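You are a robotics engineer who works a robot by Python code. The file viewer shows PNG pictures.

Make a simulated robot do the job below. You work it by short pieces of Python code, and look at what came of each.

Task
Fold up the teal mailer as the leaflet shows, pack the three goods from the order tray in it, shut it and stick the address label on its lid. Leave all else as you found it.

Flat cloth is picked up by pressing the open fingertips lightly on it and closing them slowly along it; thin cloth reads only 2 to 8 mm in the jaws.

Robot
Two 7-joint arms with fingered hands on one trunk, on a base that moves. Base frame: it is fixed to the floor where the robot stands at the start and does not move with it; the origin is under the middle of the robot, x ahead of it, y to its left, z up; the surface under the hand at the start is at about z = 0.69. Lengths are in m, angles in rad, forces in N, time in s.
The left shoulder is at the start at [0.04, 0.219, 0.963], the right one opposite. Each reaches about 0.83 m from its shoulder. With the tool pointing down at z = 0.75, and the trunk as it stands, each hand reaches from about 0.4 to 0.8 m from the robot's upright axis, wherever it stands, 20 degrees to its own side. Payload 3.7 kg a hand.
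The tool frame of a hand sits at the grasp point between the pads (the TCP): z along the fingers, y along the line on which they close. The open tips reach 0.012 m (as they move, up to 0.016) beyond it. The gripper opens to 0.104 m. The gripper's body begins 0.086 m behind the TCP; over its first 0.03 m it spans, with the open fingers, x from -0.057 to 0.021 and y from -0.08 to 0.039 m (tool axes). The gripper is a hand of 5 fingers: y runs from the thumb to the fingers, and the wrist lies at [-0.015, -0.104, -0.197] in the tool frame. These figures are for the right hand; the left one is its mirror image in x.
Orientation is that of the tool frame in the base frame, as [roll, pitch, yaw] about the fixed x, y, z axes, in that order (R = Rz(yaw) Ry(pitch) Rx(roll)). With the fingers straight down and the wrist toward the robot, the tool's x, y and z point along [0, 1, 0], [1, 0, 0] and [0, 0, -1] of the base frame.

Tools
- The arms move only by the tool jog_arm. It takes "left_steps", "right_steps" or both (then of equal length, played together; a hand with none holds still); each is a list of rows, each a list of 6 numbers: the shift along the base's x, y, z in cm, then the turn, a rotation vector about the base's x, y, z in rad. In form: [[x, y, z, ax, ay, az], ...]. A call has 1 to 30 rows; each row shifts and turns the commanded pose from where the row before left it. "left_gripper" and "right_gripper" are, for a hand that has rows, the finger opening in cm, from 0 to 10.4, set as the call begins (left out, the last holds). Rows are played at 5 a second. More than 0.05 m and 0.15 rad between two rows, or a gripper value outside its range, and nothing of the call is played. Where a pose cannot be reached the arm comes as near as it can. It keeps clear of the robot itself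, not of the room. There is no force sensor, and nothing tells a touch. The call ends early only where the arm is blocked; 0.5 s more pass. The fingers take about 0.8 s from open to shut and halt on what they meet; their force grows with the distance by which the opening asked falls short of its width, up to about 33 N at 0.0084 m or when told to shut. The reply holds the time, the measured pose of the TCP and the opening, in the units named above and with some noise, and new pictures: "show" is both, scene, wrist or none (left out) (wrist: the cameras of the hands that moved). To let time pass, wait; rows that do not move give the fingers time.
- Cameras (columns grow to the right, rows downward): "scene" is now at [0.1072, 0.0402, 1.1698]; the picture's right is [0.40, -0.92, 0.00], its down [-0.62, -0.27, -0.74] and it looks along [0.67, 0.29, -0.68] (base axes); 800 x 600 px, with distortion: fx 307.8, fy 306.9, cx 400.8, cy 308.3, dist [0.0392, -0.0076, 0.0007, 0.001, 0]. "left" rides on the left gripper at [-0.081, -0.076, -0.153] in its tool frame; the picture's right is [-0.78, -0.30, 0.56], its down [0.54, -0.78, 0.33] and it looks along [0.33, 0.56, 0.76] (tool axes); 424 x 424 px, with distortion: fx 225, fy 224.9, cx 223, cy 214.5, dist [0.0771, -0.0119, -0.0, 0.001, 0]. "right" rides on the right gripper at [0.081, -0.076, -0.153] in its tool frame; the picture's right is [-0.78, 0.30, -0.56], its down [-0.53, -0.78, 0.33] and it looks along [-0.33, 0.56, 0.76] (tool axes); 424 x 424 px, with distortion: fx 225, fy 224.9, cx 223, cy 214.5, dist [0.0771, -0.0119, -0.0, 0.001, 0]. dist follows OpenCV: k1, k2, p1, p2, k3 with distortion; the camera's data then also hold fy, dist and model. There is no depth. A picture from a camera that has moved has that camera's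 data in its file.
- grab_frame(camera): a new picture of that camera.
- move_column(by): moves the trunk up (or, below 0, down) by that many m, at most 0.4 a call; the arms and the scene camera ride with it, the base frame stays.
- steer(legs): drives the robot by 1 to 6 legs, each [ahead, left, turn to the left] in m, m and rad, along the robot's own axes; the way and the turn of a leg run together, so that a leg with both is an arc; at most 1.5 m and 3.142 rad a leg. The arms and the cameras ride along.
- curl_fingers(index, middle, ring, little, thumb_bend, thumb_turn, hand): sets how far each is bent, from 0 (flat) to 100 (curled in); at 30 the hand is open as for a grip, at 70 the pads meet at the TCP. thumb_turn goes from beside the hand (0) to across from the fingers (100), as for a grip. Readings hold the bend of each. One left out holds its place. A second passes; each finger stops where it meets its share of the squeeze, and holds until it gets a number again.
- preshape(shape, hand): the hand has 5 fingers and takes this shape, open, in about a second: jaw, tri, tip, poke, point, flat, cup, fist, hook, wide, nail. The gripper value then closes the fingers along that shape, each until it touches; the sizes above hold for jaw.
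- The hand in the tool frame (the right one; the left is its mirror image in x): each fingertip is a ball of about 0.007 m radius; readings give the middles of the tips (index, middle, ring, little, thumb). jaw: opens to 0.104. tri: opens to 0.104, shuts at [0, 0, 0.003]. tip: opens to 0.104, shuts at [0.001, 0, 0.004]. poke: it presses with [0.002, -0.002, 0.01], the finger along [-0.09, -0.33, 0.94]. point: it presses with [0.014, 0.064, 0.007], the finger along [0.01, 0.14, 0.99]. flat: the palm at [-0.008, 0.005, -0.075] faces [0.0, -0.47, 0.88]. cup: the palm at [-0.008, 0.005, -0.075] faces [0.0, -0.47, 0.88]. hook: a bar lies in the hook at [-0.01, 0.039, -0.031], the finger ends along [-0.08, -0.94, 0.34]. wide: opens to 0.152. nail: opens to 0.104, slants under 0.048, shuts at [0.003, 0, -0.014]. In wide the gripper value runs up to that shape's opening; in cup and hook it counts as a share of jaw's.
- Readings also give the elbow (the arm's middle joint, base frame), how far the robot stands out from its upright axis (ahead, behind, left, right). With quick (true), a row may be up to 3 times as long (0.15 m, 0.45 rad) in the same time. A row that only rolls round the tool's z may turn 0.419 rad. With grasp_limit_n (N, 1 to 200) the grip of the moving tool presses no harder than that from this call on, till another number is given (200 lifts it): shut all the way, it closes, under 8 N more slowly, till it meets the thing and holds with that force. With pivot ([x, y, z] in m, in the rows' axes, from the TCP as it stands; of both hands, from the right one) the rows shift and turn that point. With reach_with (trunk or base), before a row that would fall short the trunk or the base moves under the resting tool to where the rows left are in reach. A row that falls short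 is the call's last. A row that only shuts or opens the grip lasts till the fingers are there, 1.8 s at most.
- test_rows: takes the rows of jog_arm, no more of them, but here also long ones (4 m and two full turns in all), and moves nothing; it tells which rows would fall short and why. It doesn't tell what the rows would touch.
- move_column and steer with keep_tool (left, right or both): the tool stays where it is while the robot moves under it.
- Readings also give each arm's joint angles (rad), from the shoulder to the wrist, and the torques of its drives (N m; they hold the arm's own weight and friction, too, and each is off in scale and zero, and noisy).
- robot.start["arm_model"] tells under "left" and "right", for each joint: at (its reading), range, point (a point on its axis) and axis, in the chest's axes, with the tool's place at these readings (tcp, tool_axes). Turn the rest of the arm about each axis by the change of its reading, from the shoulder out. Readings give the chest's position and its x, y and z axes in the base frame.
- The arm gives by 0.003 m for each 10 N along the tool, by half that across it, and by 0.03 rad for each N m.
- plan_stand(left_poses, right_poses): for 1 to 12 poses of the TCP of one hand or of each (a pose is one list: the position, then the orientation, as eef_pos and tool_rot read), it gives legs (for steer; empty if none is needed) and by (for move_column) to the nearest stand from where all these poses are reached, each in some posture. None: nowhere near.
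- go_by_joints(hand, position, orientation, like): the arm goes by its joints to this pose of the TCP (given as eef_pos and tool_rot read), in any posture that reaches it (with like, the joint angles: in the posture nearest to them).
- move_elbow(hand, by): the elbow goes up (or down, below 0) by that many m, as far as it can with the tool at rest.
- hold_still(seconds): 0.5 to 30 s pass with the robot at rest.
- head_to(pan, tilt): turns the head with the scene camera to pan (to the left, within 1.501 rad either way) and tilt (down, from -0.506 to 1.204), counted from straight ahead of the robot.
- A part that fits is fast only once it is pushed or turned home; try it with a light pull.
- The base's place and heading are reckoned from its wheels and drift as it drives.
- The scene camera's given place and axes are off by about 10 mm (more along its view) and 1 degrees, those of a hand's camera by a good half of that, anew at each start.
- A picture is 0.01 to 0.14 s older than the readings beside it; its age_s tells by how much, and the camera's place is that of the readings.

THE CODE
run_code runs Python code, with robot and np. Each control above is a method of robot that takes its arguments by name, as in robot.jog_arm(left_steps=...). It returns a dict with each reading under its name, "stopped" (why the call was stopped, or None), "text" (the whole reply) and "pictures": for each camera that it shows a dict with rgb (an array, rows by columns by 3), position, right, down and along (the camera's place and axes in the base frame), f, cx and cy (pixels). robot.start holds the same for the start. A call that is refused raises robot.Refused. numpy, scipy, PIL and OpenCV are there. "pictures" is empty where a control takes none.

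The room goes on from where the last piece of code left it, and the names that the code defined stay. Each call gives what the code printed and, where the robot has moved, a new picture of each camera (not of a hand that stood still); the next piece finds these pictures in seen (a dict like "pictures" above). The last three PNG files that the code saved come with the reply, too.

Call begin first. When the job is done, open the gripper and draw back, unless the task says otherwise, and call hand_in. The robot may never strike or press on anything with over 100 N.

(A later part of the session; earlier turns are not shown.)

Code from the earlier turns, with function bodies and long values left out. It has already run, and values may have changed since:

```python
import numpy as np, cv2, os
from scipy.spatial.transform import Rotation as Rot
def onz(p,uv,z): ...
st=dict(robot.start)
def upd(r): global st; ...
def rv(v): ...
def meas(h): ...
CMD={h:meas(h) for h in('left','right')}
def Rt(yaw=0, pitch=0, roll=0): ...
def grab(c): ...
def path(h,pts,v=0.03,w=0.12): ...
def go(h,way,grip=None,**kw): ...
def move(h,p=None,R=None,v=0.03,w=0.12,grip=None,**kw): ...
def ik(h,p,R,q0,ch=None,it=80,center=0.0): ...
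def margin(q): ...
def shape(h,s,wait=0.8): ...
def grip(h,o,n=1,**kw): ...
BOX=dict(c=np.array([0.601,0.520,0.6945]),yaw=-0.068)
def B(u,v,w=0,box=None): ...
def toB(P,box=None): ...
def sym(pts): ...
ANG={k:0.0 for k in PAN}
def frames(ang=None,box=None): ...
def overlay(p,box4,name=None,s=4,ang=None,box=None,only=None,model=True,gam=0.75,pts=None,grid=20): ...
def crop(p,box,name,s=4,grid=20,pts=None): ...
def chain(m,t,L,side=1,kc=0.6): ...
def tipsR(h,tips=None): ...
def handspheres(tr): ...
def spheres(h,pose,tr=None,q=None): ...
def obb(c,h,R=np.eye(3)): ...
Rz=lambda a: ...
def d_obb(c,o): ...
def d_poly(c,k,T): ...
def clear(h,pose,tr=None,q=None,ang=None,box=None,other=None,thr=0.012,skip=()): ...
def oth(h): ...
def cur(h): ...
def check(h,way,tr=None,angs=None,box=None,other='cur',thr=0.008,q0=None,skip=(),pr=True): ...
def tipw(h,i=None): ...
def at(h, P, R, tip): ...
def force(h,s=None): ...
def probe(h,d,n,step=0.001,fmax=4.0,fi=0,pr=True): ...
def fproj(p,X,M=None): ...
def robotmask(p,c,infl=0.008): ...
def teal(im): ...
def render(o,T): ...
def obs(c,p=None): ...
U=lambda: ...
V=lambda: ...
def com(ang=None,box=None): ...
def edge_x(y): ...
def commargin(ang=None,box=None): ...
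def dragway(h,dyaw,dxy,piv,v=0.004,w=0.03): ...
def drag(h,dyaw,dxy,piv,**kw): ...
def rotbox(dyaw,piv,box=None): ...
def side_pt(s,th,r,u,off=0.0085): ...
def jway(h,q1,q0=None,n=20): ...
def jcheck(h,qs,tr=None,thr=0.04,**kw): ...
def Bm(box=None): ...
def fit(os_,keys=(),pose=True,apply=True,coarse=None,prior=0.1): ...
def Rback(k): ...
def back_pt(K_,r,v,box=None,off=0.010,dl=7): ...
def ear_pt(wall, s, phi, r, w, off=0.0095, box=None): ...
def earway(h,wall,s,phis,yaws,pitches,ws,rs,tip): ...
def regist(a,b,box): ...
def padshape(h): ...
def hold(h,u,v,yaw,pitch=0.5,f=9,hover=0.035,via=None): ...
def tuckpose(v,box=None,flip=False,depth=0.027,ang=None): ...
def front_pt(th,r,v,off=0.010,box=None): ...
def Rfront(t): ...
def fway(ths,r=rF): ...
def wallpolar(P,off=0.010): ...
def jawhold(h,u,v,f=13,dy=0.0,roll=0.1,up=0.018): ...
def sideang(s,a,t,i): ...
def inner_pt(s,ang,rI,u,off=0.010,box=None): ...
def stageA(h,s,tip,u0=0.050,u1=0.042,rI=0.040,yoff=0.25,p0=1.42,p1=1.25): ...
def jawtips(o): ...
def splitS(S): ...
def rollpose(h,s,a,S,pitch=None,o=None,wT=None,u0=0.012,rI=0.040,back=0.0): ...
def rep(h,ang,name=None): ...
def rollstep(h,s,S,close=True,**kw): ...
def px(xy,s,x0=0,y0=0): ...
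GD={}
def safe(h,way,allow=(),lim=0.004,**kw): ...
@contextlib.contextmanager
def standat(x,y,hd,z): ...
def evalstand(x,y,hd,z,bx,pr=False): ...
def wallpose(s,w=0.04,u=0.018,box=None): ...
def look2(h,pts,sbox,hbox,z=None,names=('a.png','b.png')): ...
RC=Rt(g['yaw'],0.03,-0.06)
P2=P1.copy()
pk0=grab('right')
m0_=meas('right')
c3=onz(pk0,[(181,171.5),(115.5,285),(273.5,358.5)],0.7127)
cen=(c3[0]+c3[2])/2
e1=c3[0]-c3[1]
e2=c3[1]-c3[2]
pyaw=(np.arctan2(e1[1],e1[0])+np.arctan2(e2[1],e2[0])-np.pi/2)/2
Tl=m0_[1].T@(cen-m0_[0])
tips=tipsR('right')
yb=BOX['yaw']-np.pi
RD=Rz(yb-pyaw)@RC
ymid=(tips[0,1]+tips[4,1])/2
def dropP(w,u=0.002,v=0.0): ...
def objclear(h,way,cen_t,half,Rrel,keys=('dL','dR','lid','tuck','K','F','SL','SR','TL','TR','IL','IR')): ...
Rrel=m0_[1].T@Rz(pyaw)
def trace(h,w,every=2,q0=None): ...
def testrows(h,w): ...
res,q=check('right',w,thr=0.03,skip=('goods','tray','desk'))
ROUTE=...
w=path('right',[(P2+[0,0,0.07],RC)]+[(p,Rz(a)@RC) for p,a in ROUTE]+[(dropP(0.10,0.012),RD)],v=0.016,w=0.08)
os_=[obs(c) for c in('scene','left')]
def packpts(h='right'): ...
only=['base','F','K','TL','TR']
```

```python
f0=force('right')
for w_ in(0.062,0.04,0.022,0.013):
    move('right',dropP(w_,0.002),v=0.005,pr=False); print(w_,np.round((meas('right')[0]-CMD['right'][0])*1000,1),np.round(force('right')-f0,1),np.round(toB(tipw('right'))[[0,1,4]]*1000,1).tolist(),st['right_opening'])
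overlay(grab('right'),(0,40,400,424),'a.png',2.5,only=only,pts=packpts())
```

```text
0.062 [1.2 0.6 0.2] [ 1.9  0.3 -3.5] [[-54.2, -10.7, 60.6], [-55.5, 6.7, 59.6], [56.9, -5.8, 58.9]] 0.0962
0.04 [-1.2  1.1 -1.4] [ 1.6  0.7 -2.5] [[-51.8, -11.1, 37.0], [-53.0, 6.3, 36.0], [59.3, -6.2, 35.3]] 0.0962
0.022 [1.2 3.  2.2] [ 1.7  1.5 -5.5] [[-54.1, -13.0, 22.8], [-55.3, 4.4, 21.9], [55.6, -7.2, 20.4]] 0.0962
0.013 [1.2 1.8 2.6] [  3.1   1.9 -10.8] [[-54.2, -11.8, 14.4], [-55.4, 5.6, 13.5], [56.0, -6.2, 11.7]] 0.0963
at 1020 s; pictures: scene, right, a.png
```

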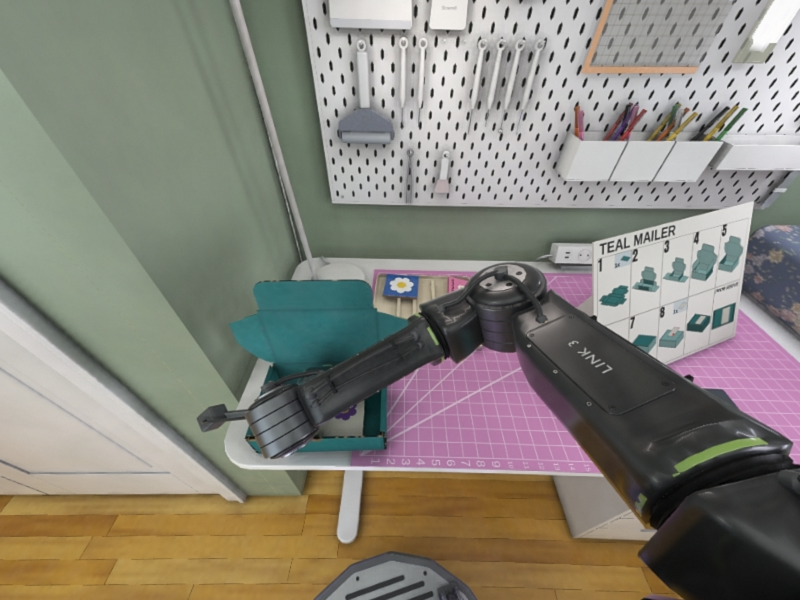

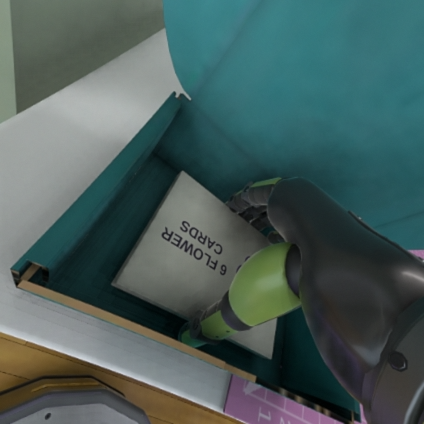

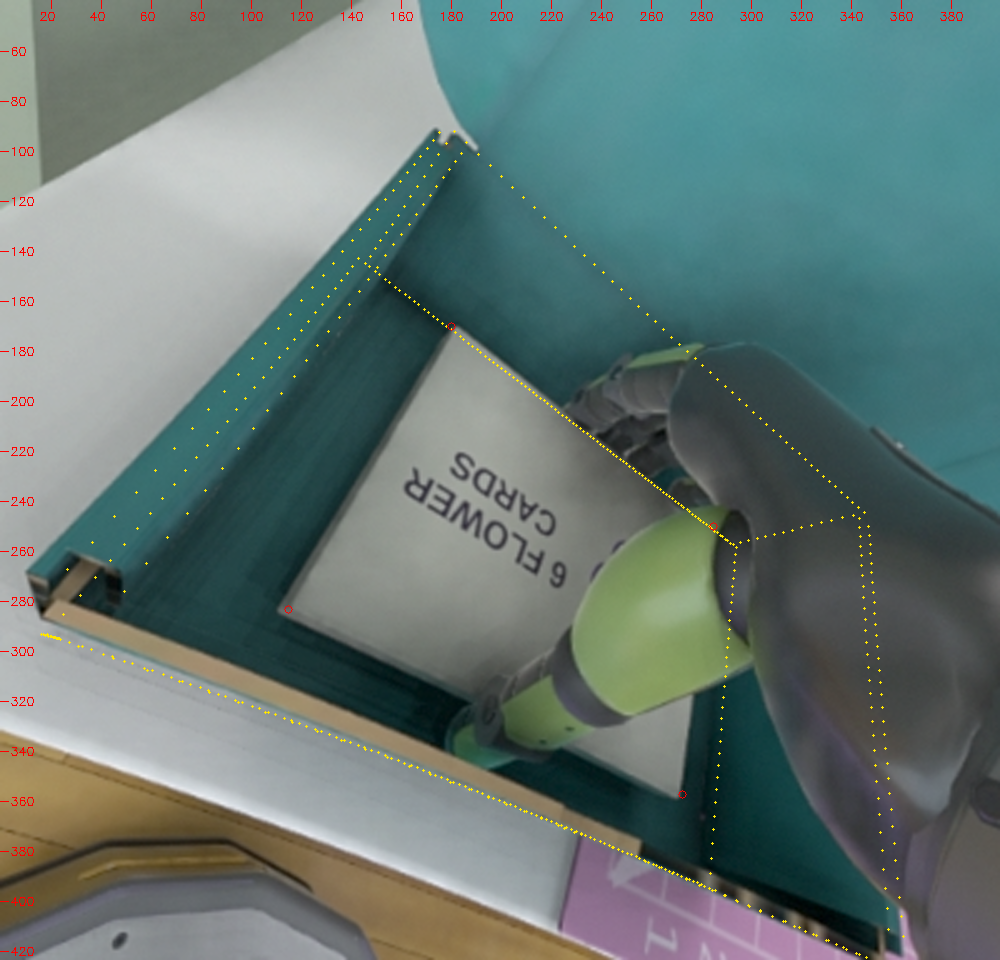

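```python
move('right',dropP(0.011,0.003),v=0.002,pr=False)
grip('right',10.15,3); upd(robot.hold_still(seconds=0.5)); print(st['right_opening'],np.round(toB(tipw('right'))[[0,1,4]]*1000,1).tolist(),np.round(force('right')-f0,1))
overlay(grab('right'),(0,40,400,424),'a.png',2.5,only=only,pts=packpts())
overlay(grab('left'),(200,0,424,224),'b.png',4.4,only=only,pts=np.r_[packpts(),tipw('right')])
```

```text
0.1 [[-55.3, -11.1, 10.7], [-53.0, 5.3, 9.4], [58.8, -6.7, 7.1]] [ 0.4  1.3 -6.6]
at 1023 s; pictures: scene, right, a.png, b.png
```

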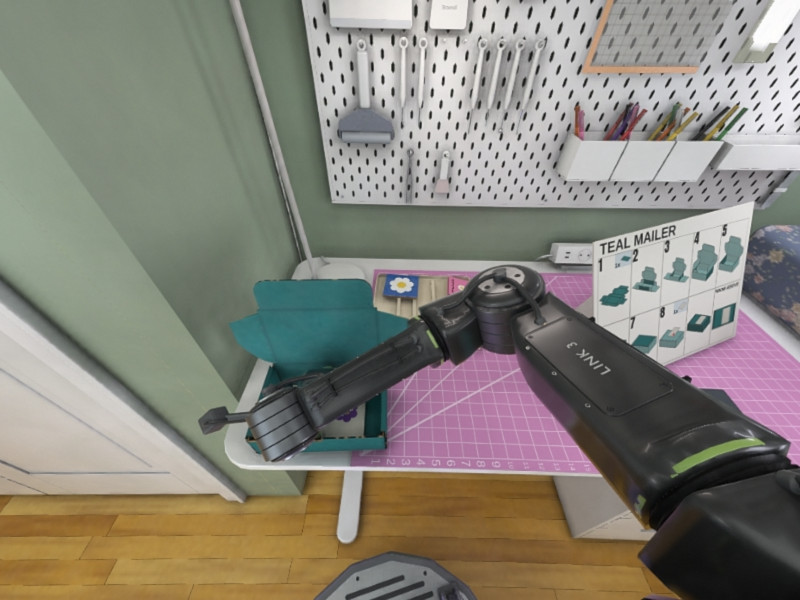

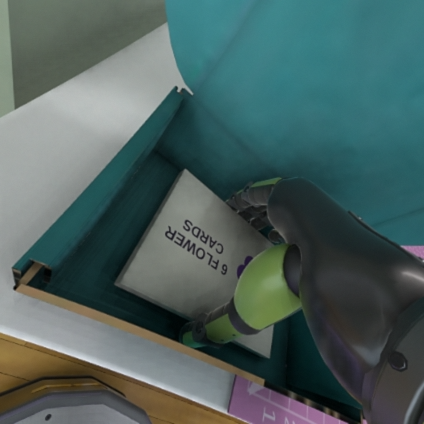

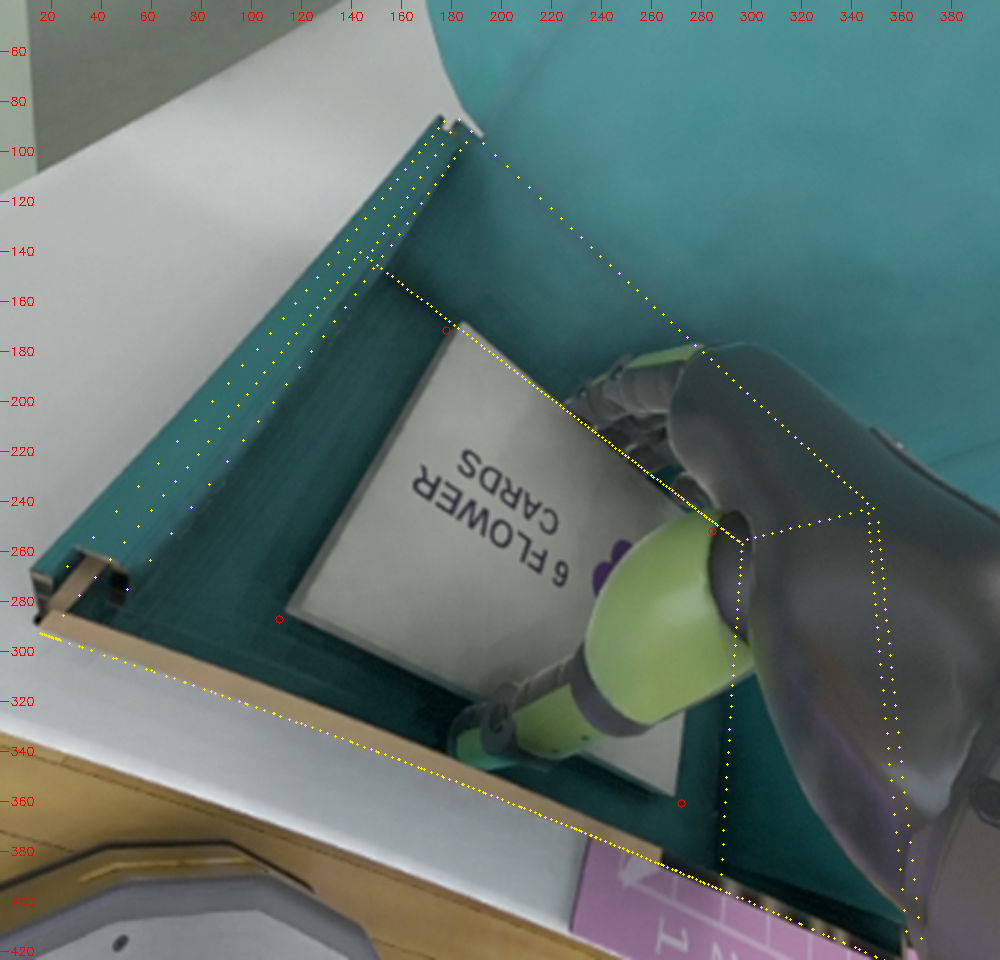

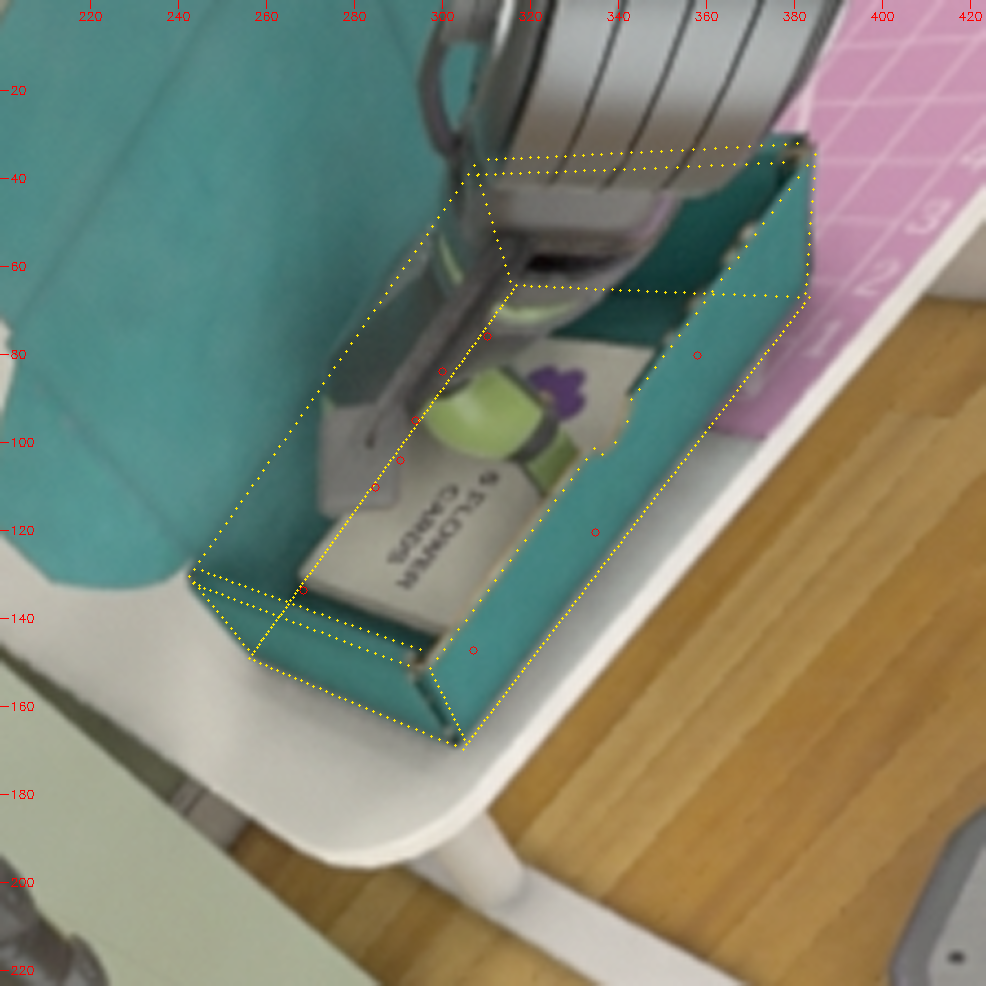

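```python
p,R=CMD['right']; th=tipw('right',4); ax=V()*0.13
Rr_=rv(ax); 
if (Rr_@(tipw('right',0)-th))[2]<(tipw('right',0)-th)[2]: Rr_=rv(-ax)
move('right',th+Rr_@(p-th)+[0,0,0.001],Rr_@R,v=0.003,w=0.03,pr=False); print(np.round(toB(tipw('right'))[[0,1,4]]*1000,1).tolist(),np.round(force('right')-f0,1))
move('right',CMD['right'][0]+[0,0,0.013],v=0.003,pr=False); print(np.round(toB(tipw('right'))[[0,1,4]]*1000,1).tolist(),np.round(force('right')-f0,1))
overlay(grab('left'),(200,0,424,224),'a.png',4.4,only=only)
grip('right',6.5,3)
move('right',dropP(0.10,0.012),RD,v=0.012,pr=False); upd(robot.hold_still(seconds=0.5))
overlay(grab('right'),(0,40,400,424),'b.png',2.5,only=only)
os_=[obs(c) for c in('scene','left')]; fit(os_,[],apply=False)
```

```text
[[-48.4, -10.5, 22.1], [-48.9, 6.5, 20.7], [59.8, -7.4, 8.8]] [ 1.6  2.5 -4.5]
[[-46.9, -9.8, 33.8], [-47.2, 6.8, 35.4], [62.3, -7.3, 21.6]] [ 0.5  1.4 -2. ]
fit 4746->4533 c [0.6252 0.7058 0.695 ] yaw 3.094 {}
at 1029 s; pictures: scene, right, a.png, b.png
```

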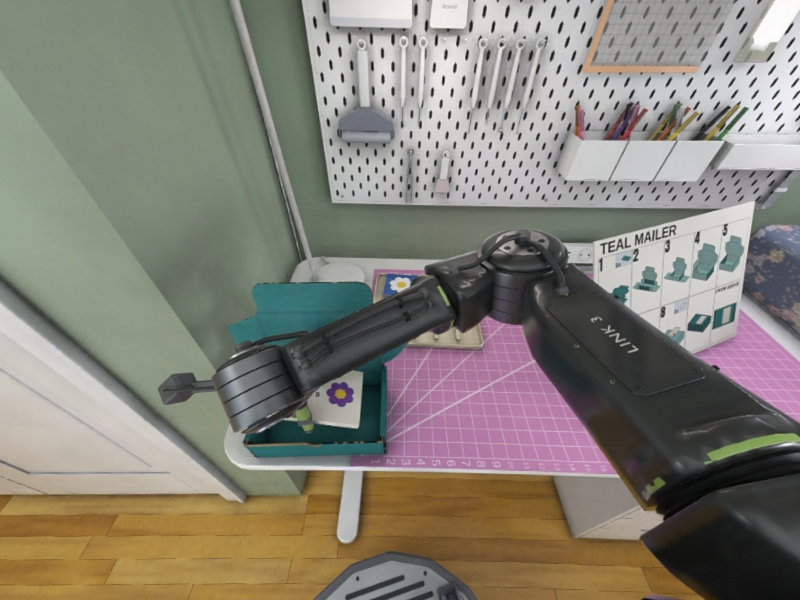

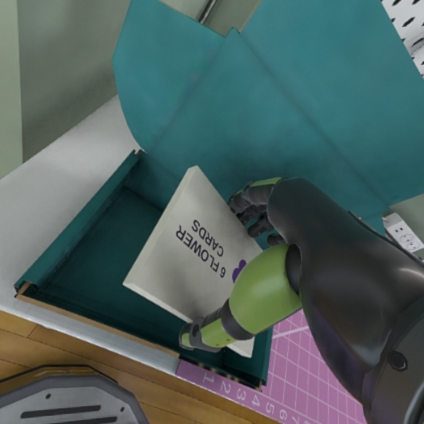

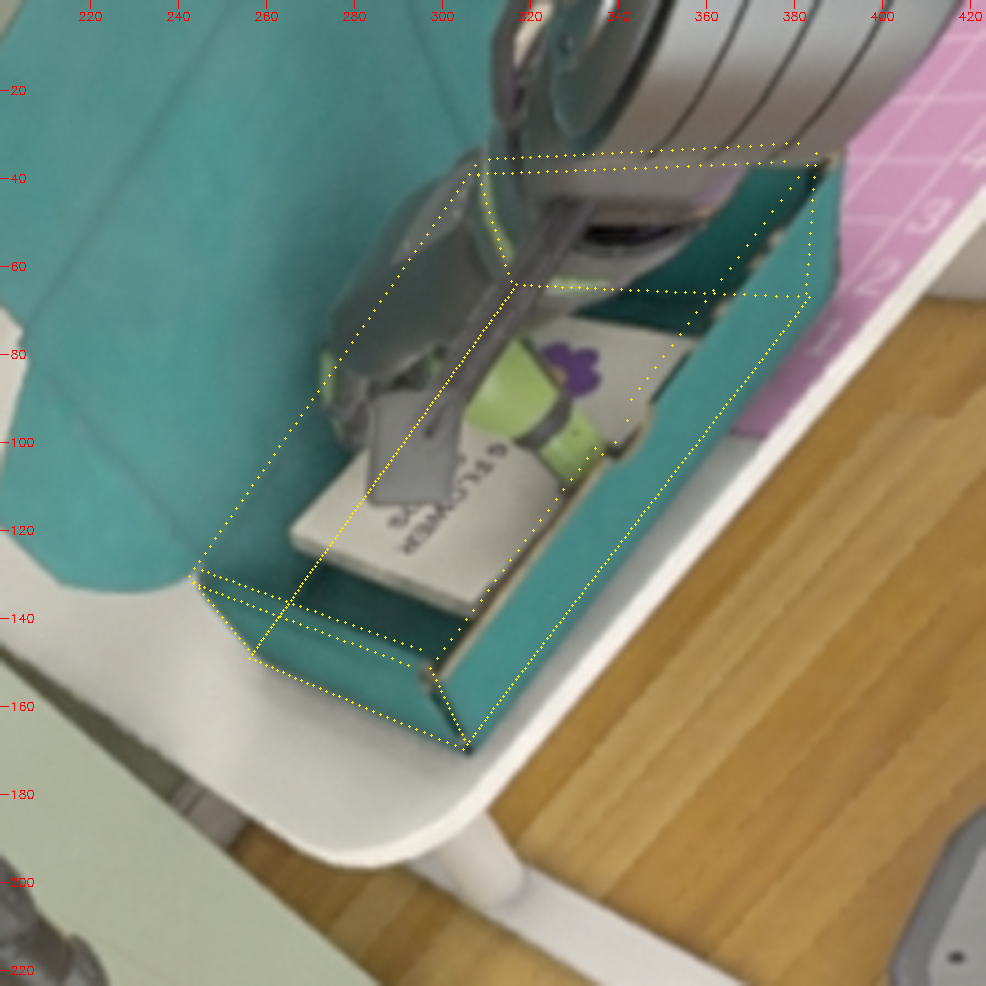

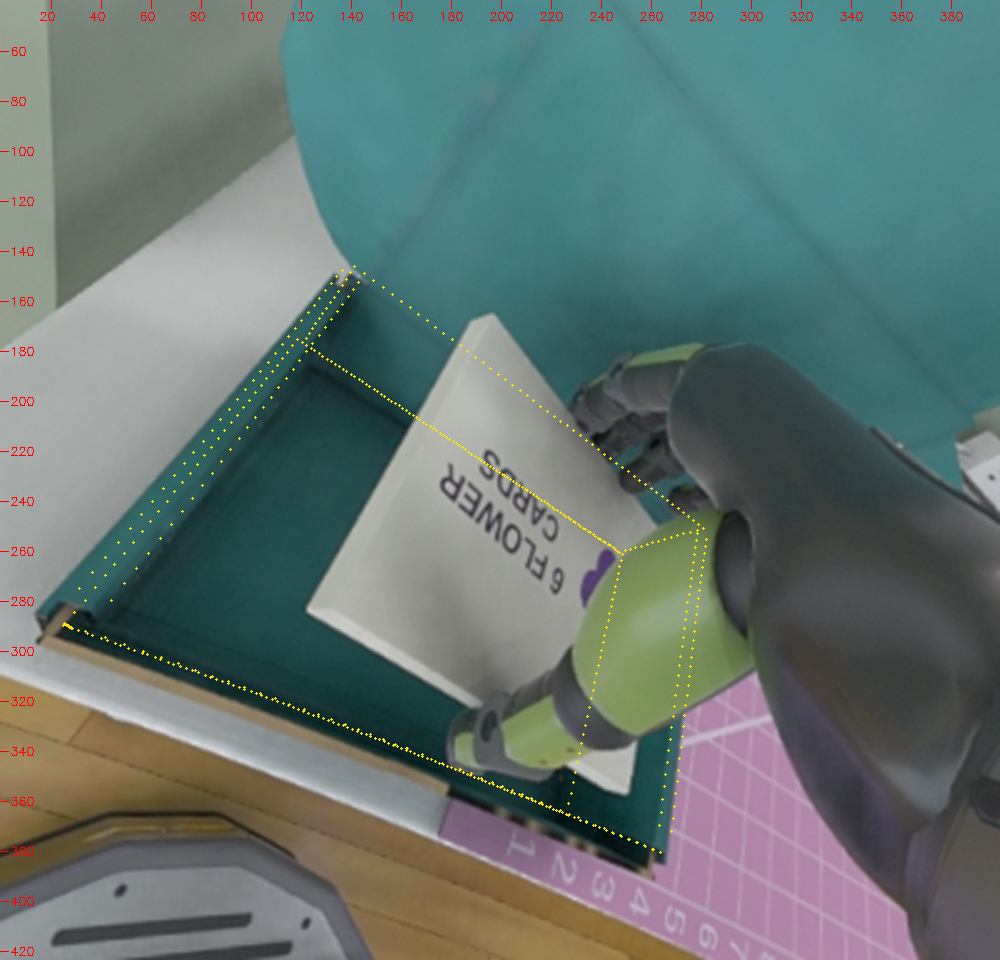

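```python
BOX.update(c=np.array([0.6245,0.7058,0.695]),yaw=3.094)
RD2=Rr_@RD; tth=tipsR('right')[4]; print(st['right_opening'],tipsR('right'))
def thumbat(u,w,v=-0.007): return at('right',B(u,v,w),RD2,tth)
go('right',path('right',[thumbat(0.056,0.078)],v=0.005,w=0.03),pr=False)
f0=force('right')
for w_ in(0.05,0.025,0.0105):
    go('right',path('right',[thumbat(0.056,w_)],v=0.005),pr=False); print(w_,np.round(force('right')-f0,1),np.round(toB(tipw('right'))[[0,1,4]]*1000,1).tolist(),st['right_opening'])
overlay(grab('right'),(0,40,400,424),'a.png',2.5,only=only)
go('right',[(CMD['right'][0]-U()*0.002,RD2)]*3,grip=10.8,pr=False); upd(robot.hold_still(seconds=0.6))
print(np.round(force('right')-f0,1),np.round(toB(tipw('right'))[[0,1,4]]*1000,1).tolist(),st['right_opening'])
overlay(grab('right'),(0,40,400,424),'b.png',2.5,only=only)
overlay(grab('left'),(200,0,424,224),'c.png',4.4,only=only)
```

```text
0.0847 [[ 0.0073  0.0507  0.0024]
 [-0.0107  0.0518  0.0039]
 [-0.027   0.0466 -0.0002]
 [-0.0436  0.0417 -0.0114]
 [-0.0004 -0.0577  0.0012]]
0.05 [ 0.5  0.7 -1.9] [[-52.9, -16.1, 61.4], [-53.6, 0.2, 61.7], [54.0, -11.1, 46.8]] 0.0854
0.025 [ 1.  -0.  -1.1] [[-50.7, -15.1, 37.3], [-51.3, 1.1, 37.6], [56.9, -11.2, 22.6]] 0.0852
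0.0105 [ 2.1  0.9 -6.3] [[-53.0, -16.3, 24.7], [-52.8, 1.4, 25.0], [55.3, -10.9, 11.2]] 0.0858
[-0.5  1.2 -1.2] [[-64.4, -13.9, 26.5], [-65.6, 3.4, 26.9], [51.6, -7.6, 7.2]] 0.1041
at 1036 s; pictures: scene, right, a.png, b.png, c.png
```

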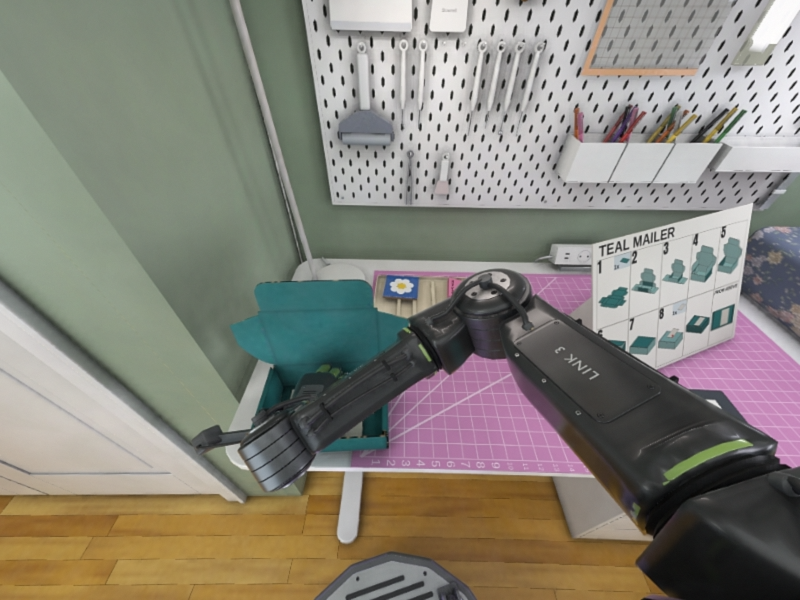

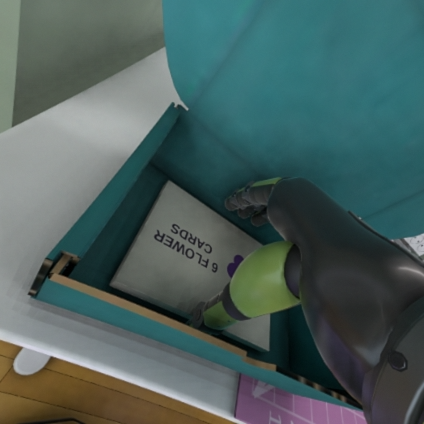

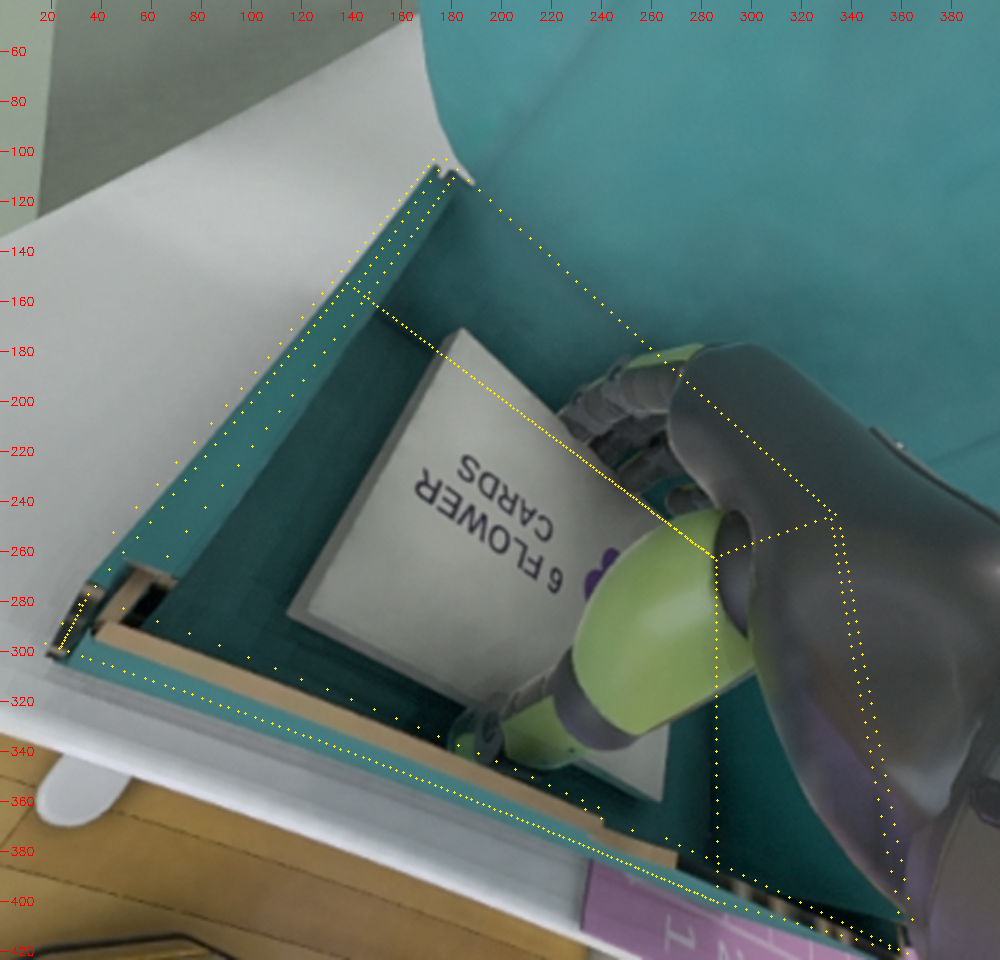

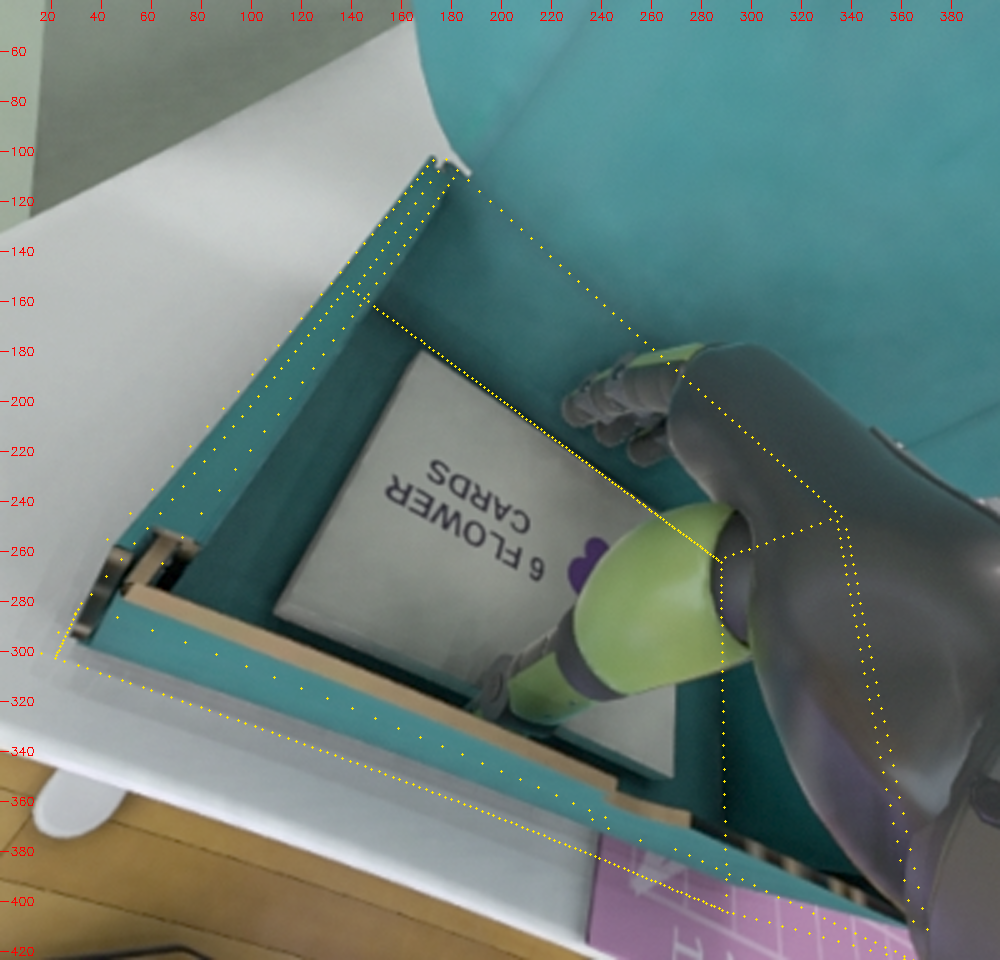

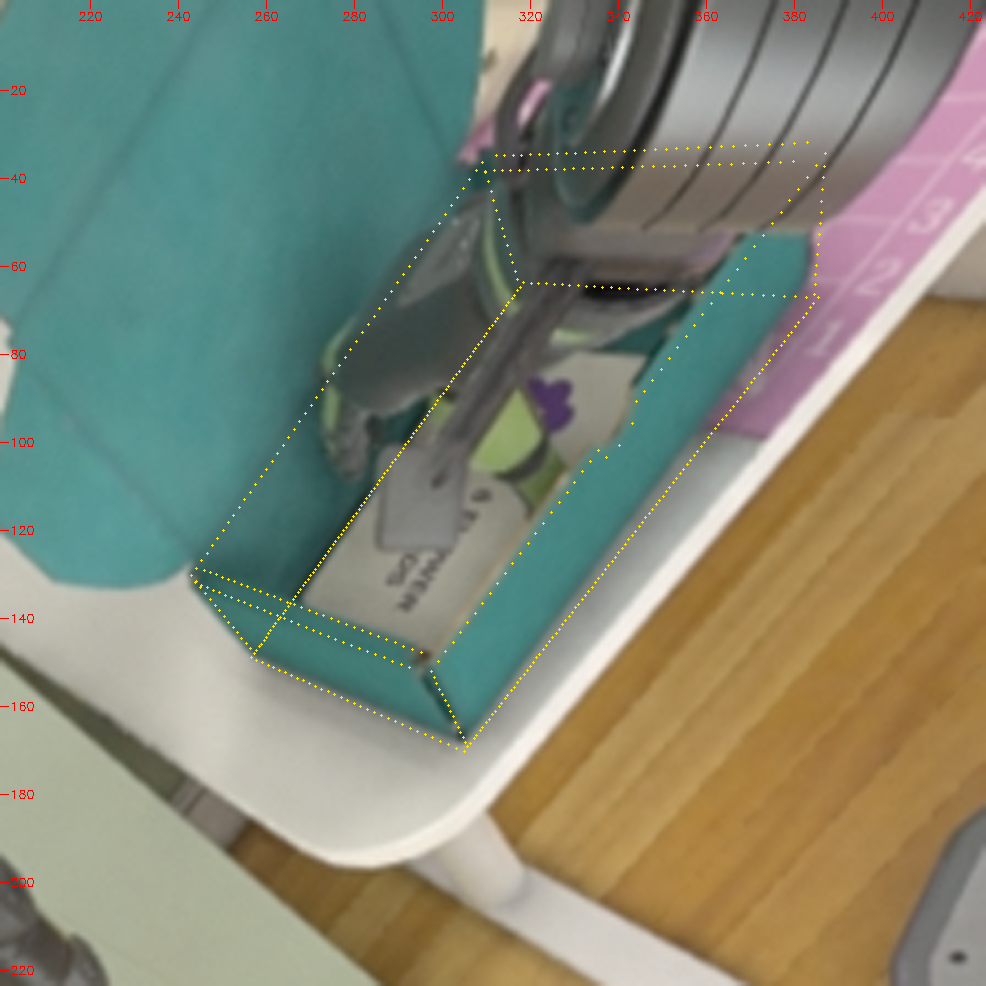

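```python
upd(robot.curl_fingers(index=45,middle=45,ring=45,little=45,hand='right'))
move('right',CMD['right'][0]+[0,0,0.03],v=0.005,pr=False)
move('right',dropP(0.10,0.012),Rt(BOX['yaw']-np.pi),v=0.012,pr=False)
shape('right','jaw'); grip('right',6,2)
Q1=grab('right'); overlay(Q1,(0,40,400,424),'a.png',2.5,only=only)
def route(Rend,back=False,zs=0.0):
    pts=[(p+[0,0,zs],Rz(a)@Rt(-0.07)) for p,a in ROUTE]
    return pts[::-1] if back else pts
w=path('right',route(None,True),v=0.02,w=0.1)
go('right',safe('right',w,lim=0.008)); grip('right',9.6,2)
upd(robot.hold_still(seconds=0.5))
os_=[obs(c) for c in('scene','left')]; fit(os_,['K'])
overlay(os_[0]['p'],(210,260,500,470),'b.png',3.6,pts=np.r_[GD['blue'],GD['pink']])
Q2=grab('right'); overlay(Q2,(100,80,300,280),'c.png',5,model=False,pts=np.r_[GD['blue'],GD['pink']])
```

```text
right n 26 margin 0.05 ikerr 0.0000 {}
right t 1049.3 pos [0.82   0.4307 0.8296] err mm [ 0.   0.7 -0.4] rot err [0.002 0.003 0.003] open 0.0619 q [1.648, 0.995, -1.754, 1.777, 1.052, -1.045, 1.005]
fit 10973->9811 c [0.6257 0.7053 0.695 ] yaw 3.108 {'K': 85.4}
at 1051 s; pictures: scene, right, a.png, b.png, c.png
```

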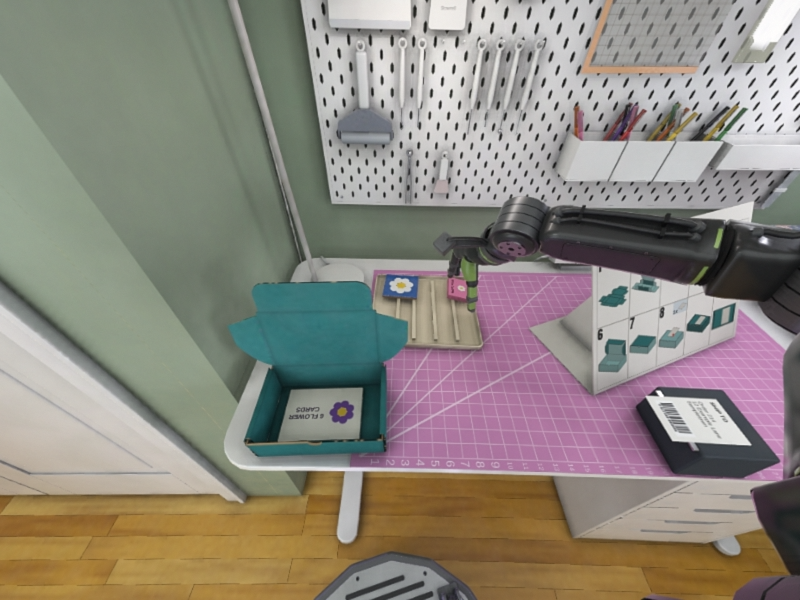

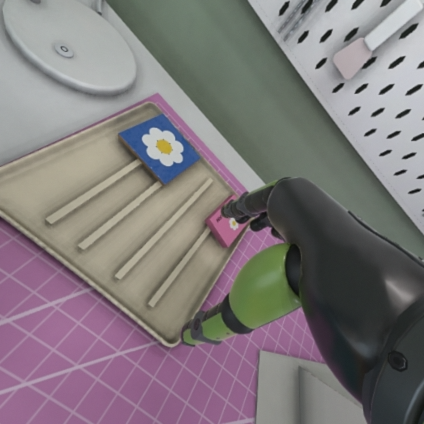

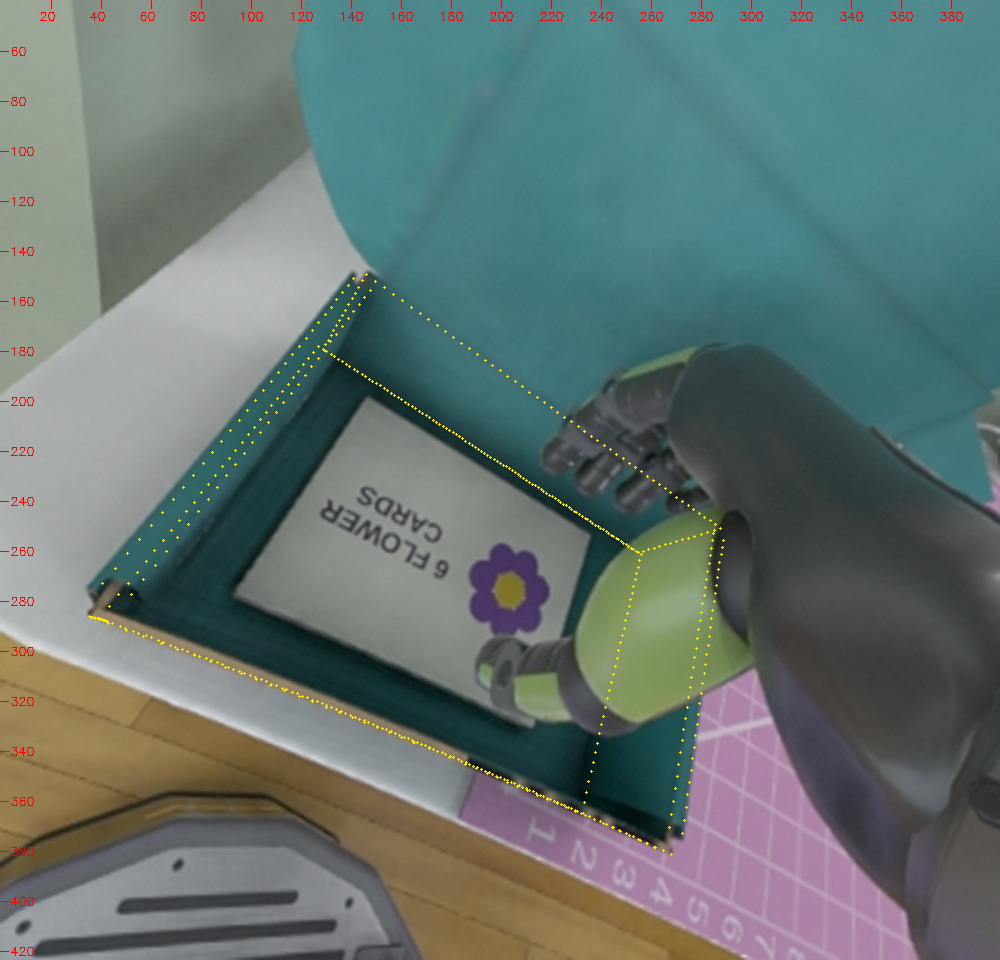

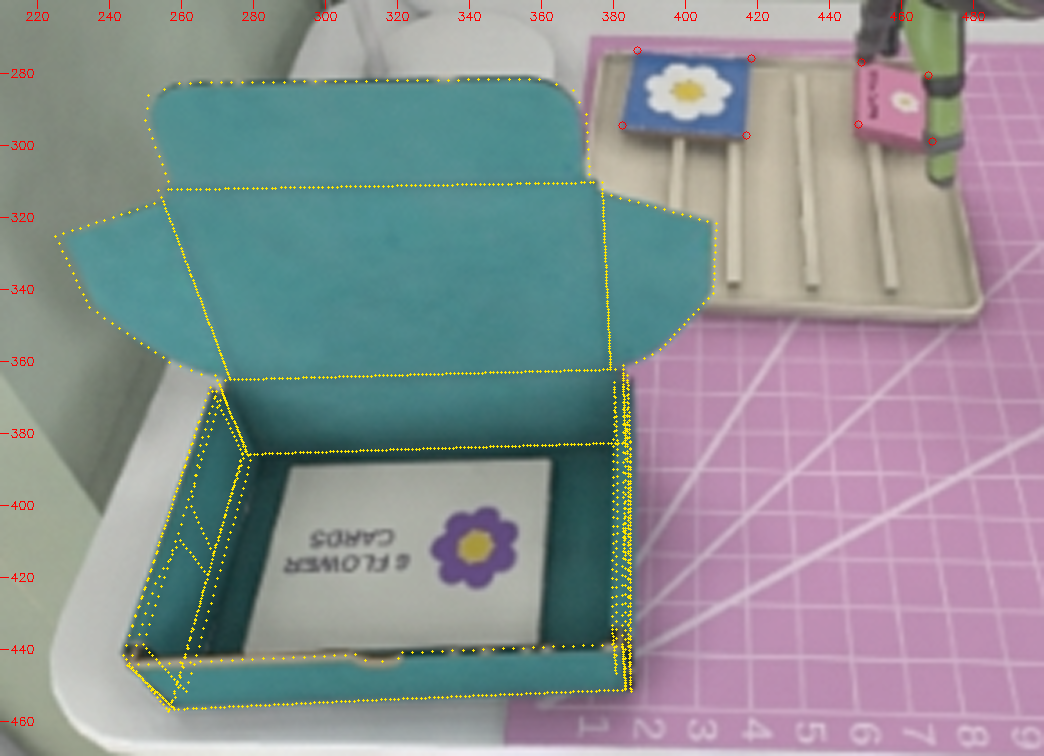

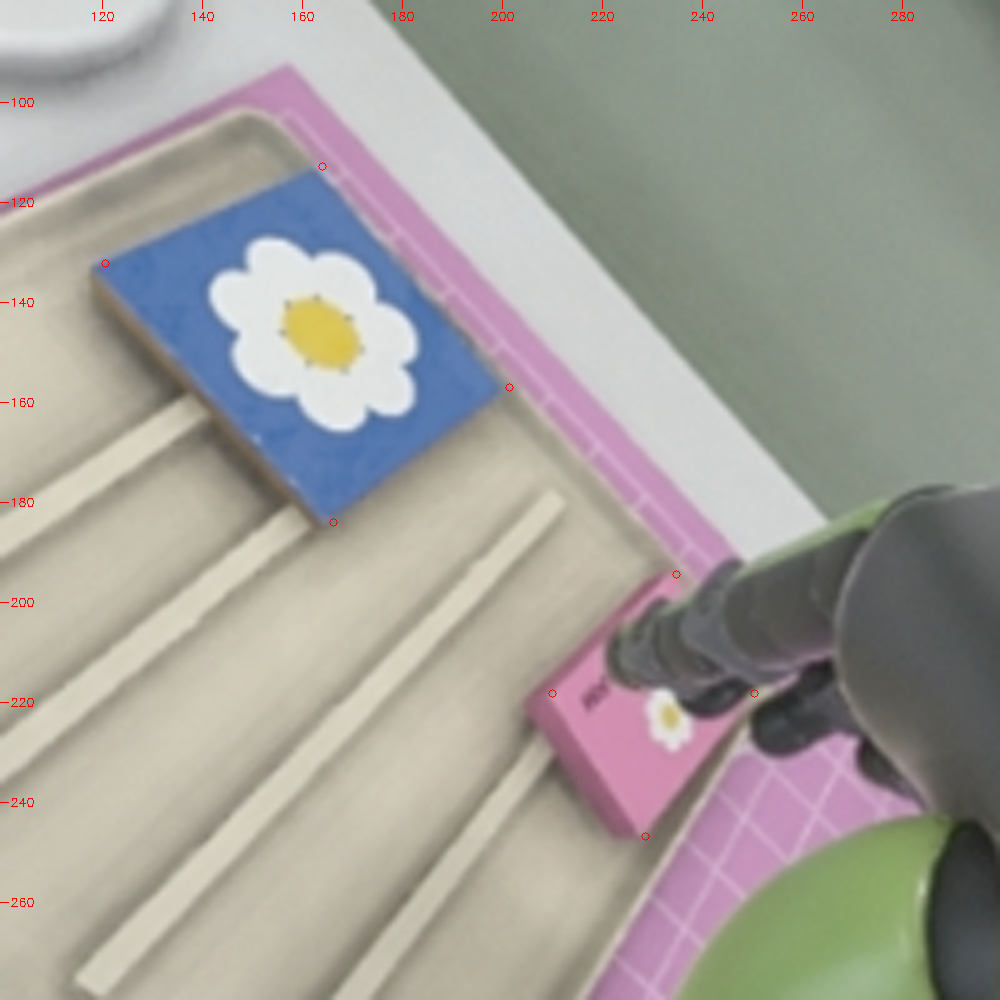

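```python
ANG['K']=86
b4=onz(Q2,[px(x,5,100,80) for x in((92,267),(318,167),(505,384),(329,522))],0.712); print(np.round(b4,4),b4.mean(0))
ribs=onz(Q2,[px(x,5,100,80) for x in((0,540),(195,408),(0,765),(296,516),(556,500),(88,985),(545,745),(345,995))],0.7053); print(np.round(ribs,4))
grip('right',10.4,2,grasp_limit_n=10); TJ=tipsR('right'); print(TJ)
RB=Rt(-0.11,0.02,-0.06)
def idxat(x,y,z,R=RB): return at('right',[x,y,z],R,TJ[0])
I0=np.array([1.0295,0.5345,0.7135])
w=path('right',[idxat(1.0,0.51,0.82),idxat(*(I0+[0,0,0.018]))],v=0.02)
res,q=check('right',w+[idxat(*I0)],thr=0.04,skip=('goods','tray','desk')); print(np.round(q,2))
go('right',safe('right',w,lim=0.012,skip=('goods','tray','desk'),pr=False)); upd(robot.hold_still(seconds=0.6))
print(np.round(tipw('right'),4))
look2('right',b4,(360,240,480,340),(100,130,330,380),z=0.712)
```

```text
[[0.9369 0.5923 0.712 ]
 [1.0244 0.5777 0.712 ]
 [1.0116 0.4917 0.712 ]
 [0.9231 0.5046 0.712 ]] [0.974  0.5416 0.712 ]
[[0.862  0.558  0.7053]
 [0.928  0.5513 0.7053]
 [0.8187 0.5222 0.7053]
 [0.9219 0.5125 0.7053]
 [0.9947 0.4542 0.7053]
 [0.7906 0.4764 0.7053]
 [0.9161 0.4132 0.7053]
 [0.8206 0.4249 0.7053]]
[[ 0.0071  0.0579  0.003 ]
 [-0.0108  0.059   0.0039]
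 [-0.0279  0.0604 -0.0002]
 [-0.0432  0.0574 -0.0188]
 [ 0.0002 -0.0595  0.0012]]
right n 14 margin 0.52 ikerr 0.0000 {}
[ 1.3   0.19 -1.45  0.56  0.82 -0.93  0.88]
right t 1059.2 pos [0.9702 0.5357 0.7307] err mm [-0.9  1.7 -3.1] rot err [0.001 0.001 0.   ] open 0.0988 q [1.393, 0.22, -1.705, 0.63, 1.019, -0.911, 0.962]
[[1.0278 0.5363 0.7291]
 [1.0269 0.5183 0.7293]
 [1.0263 0.5015 0.7345]
 [1.0214 0.4878 0.7539]
 [0.9103 0.5425 0.729 ]]
at 1060 s; pictures: scene, right, a.png, b.png
```

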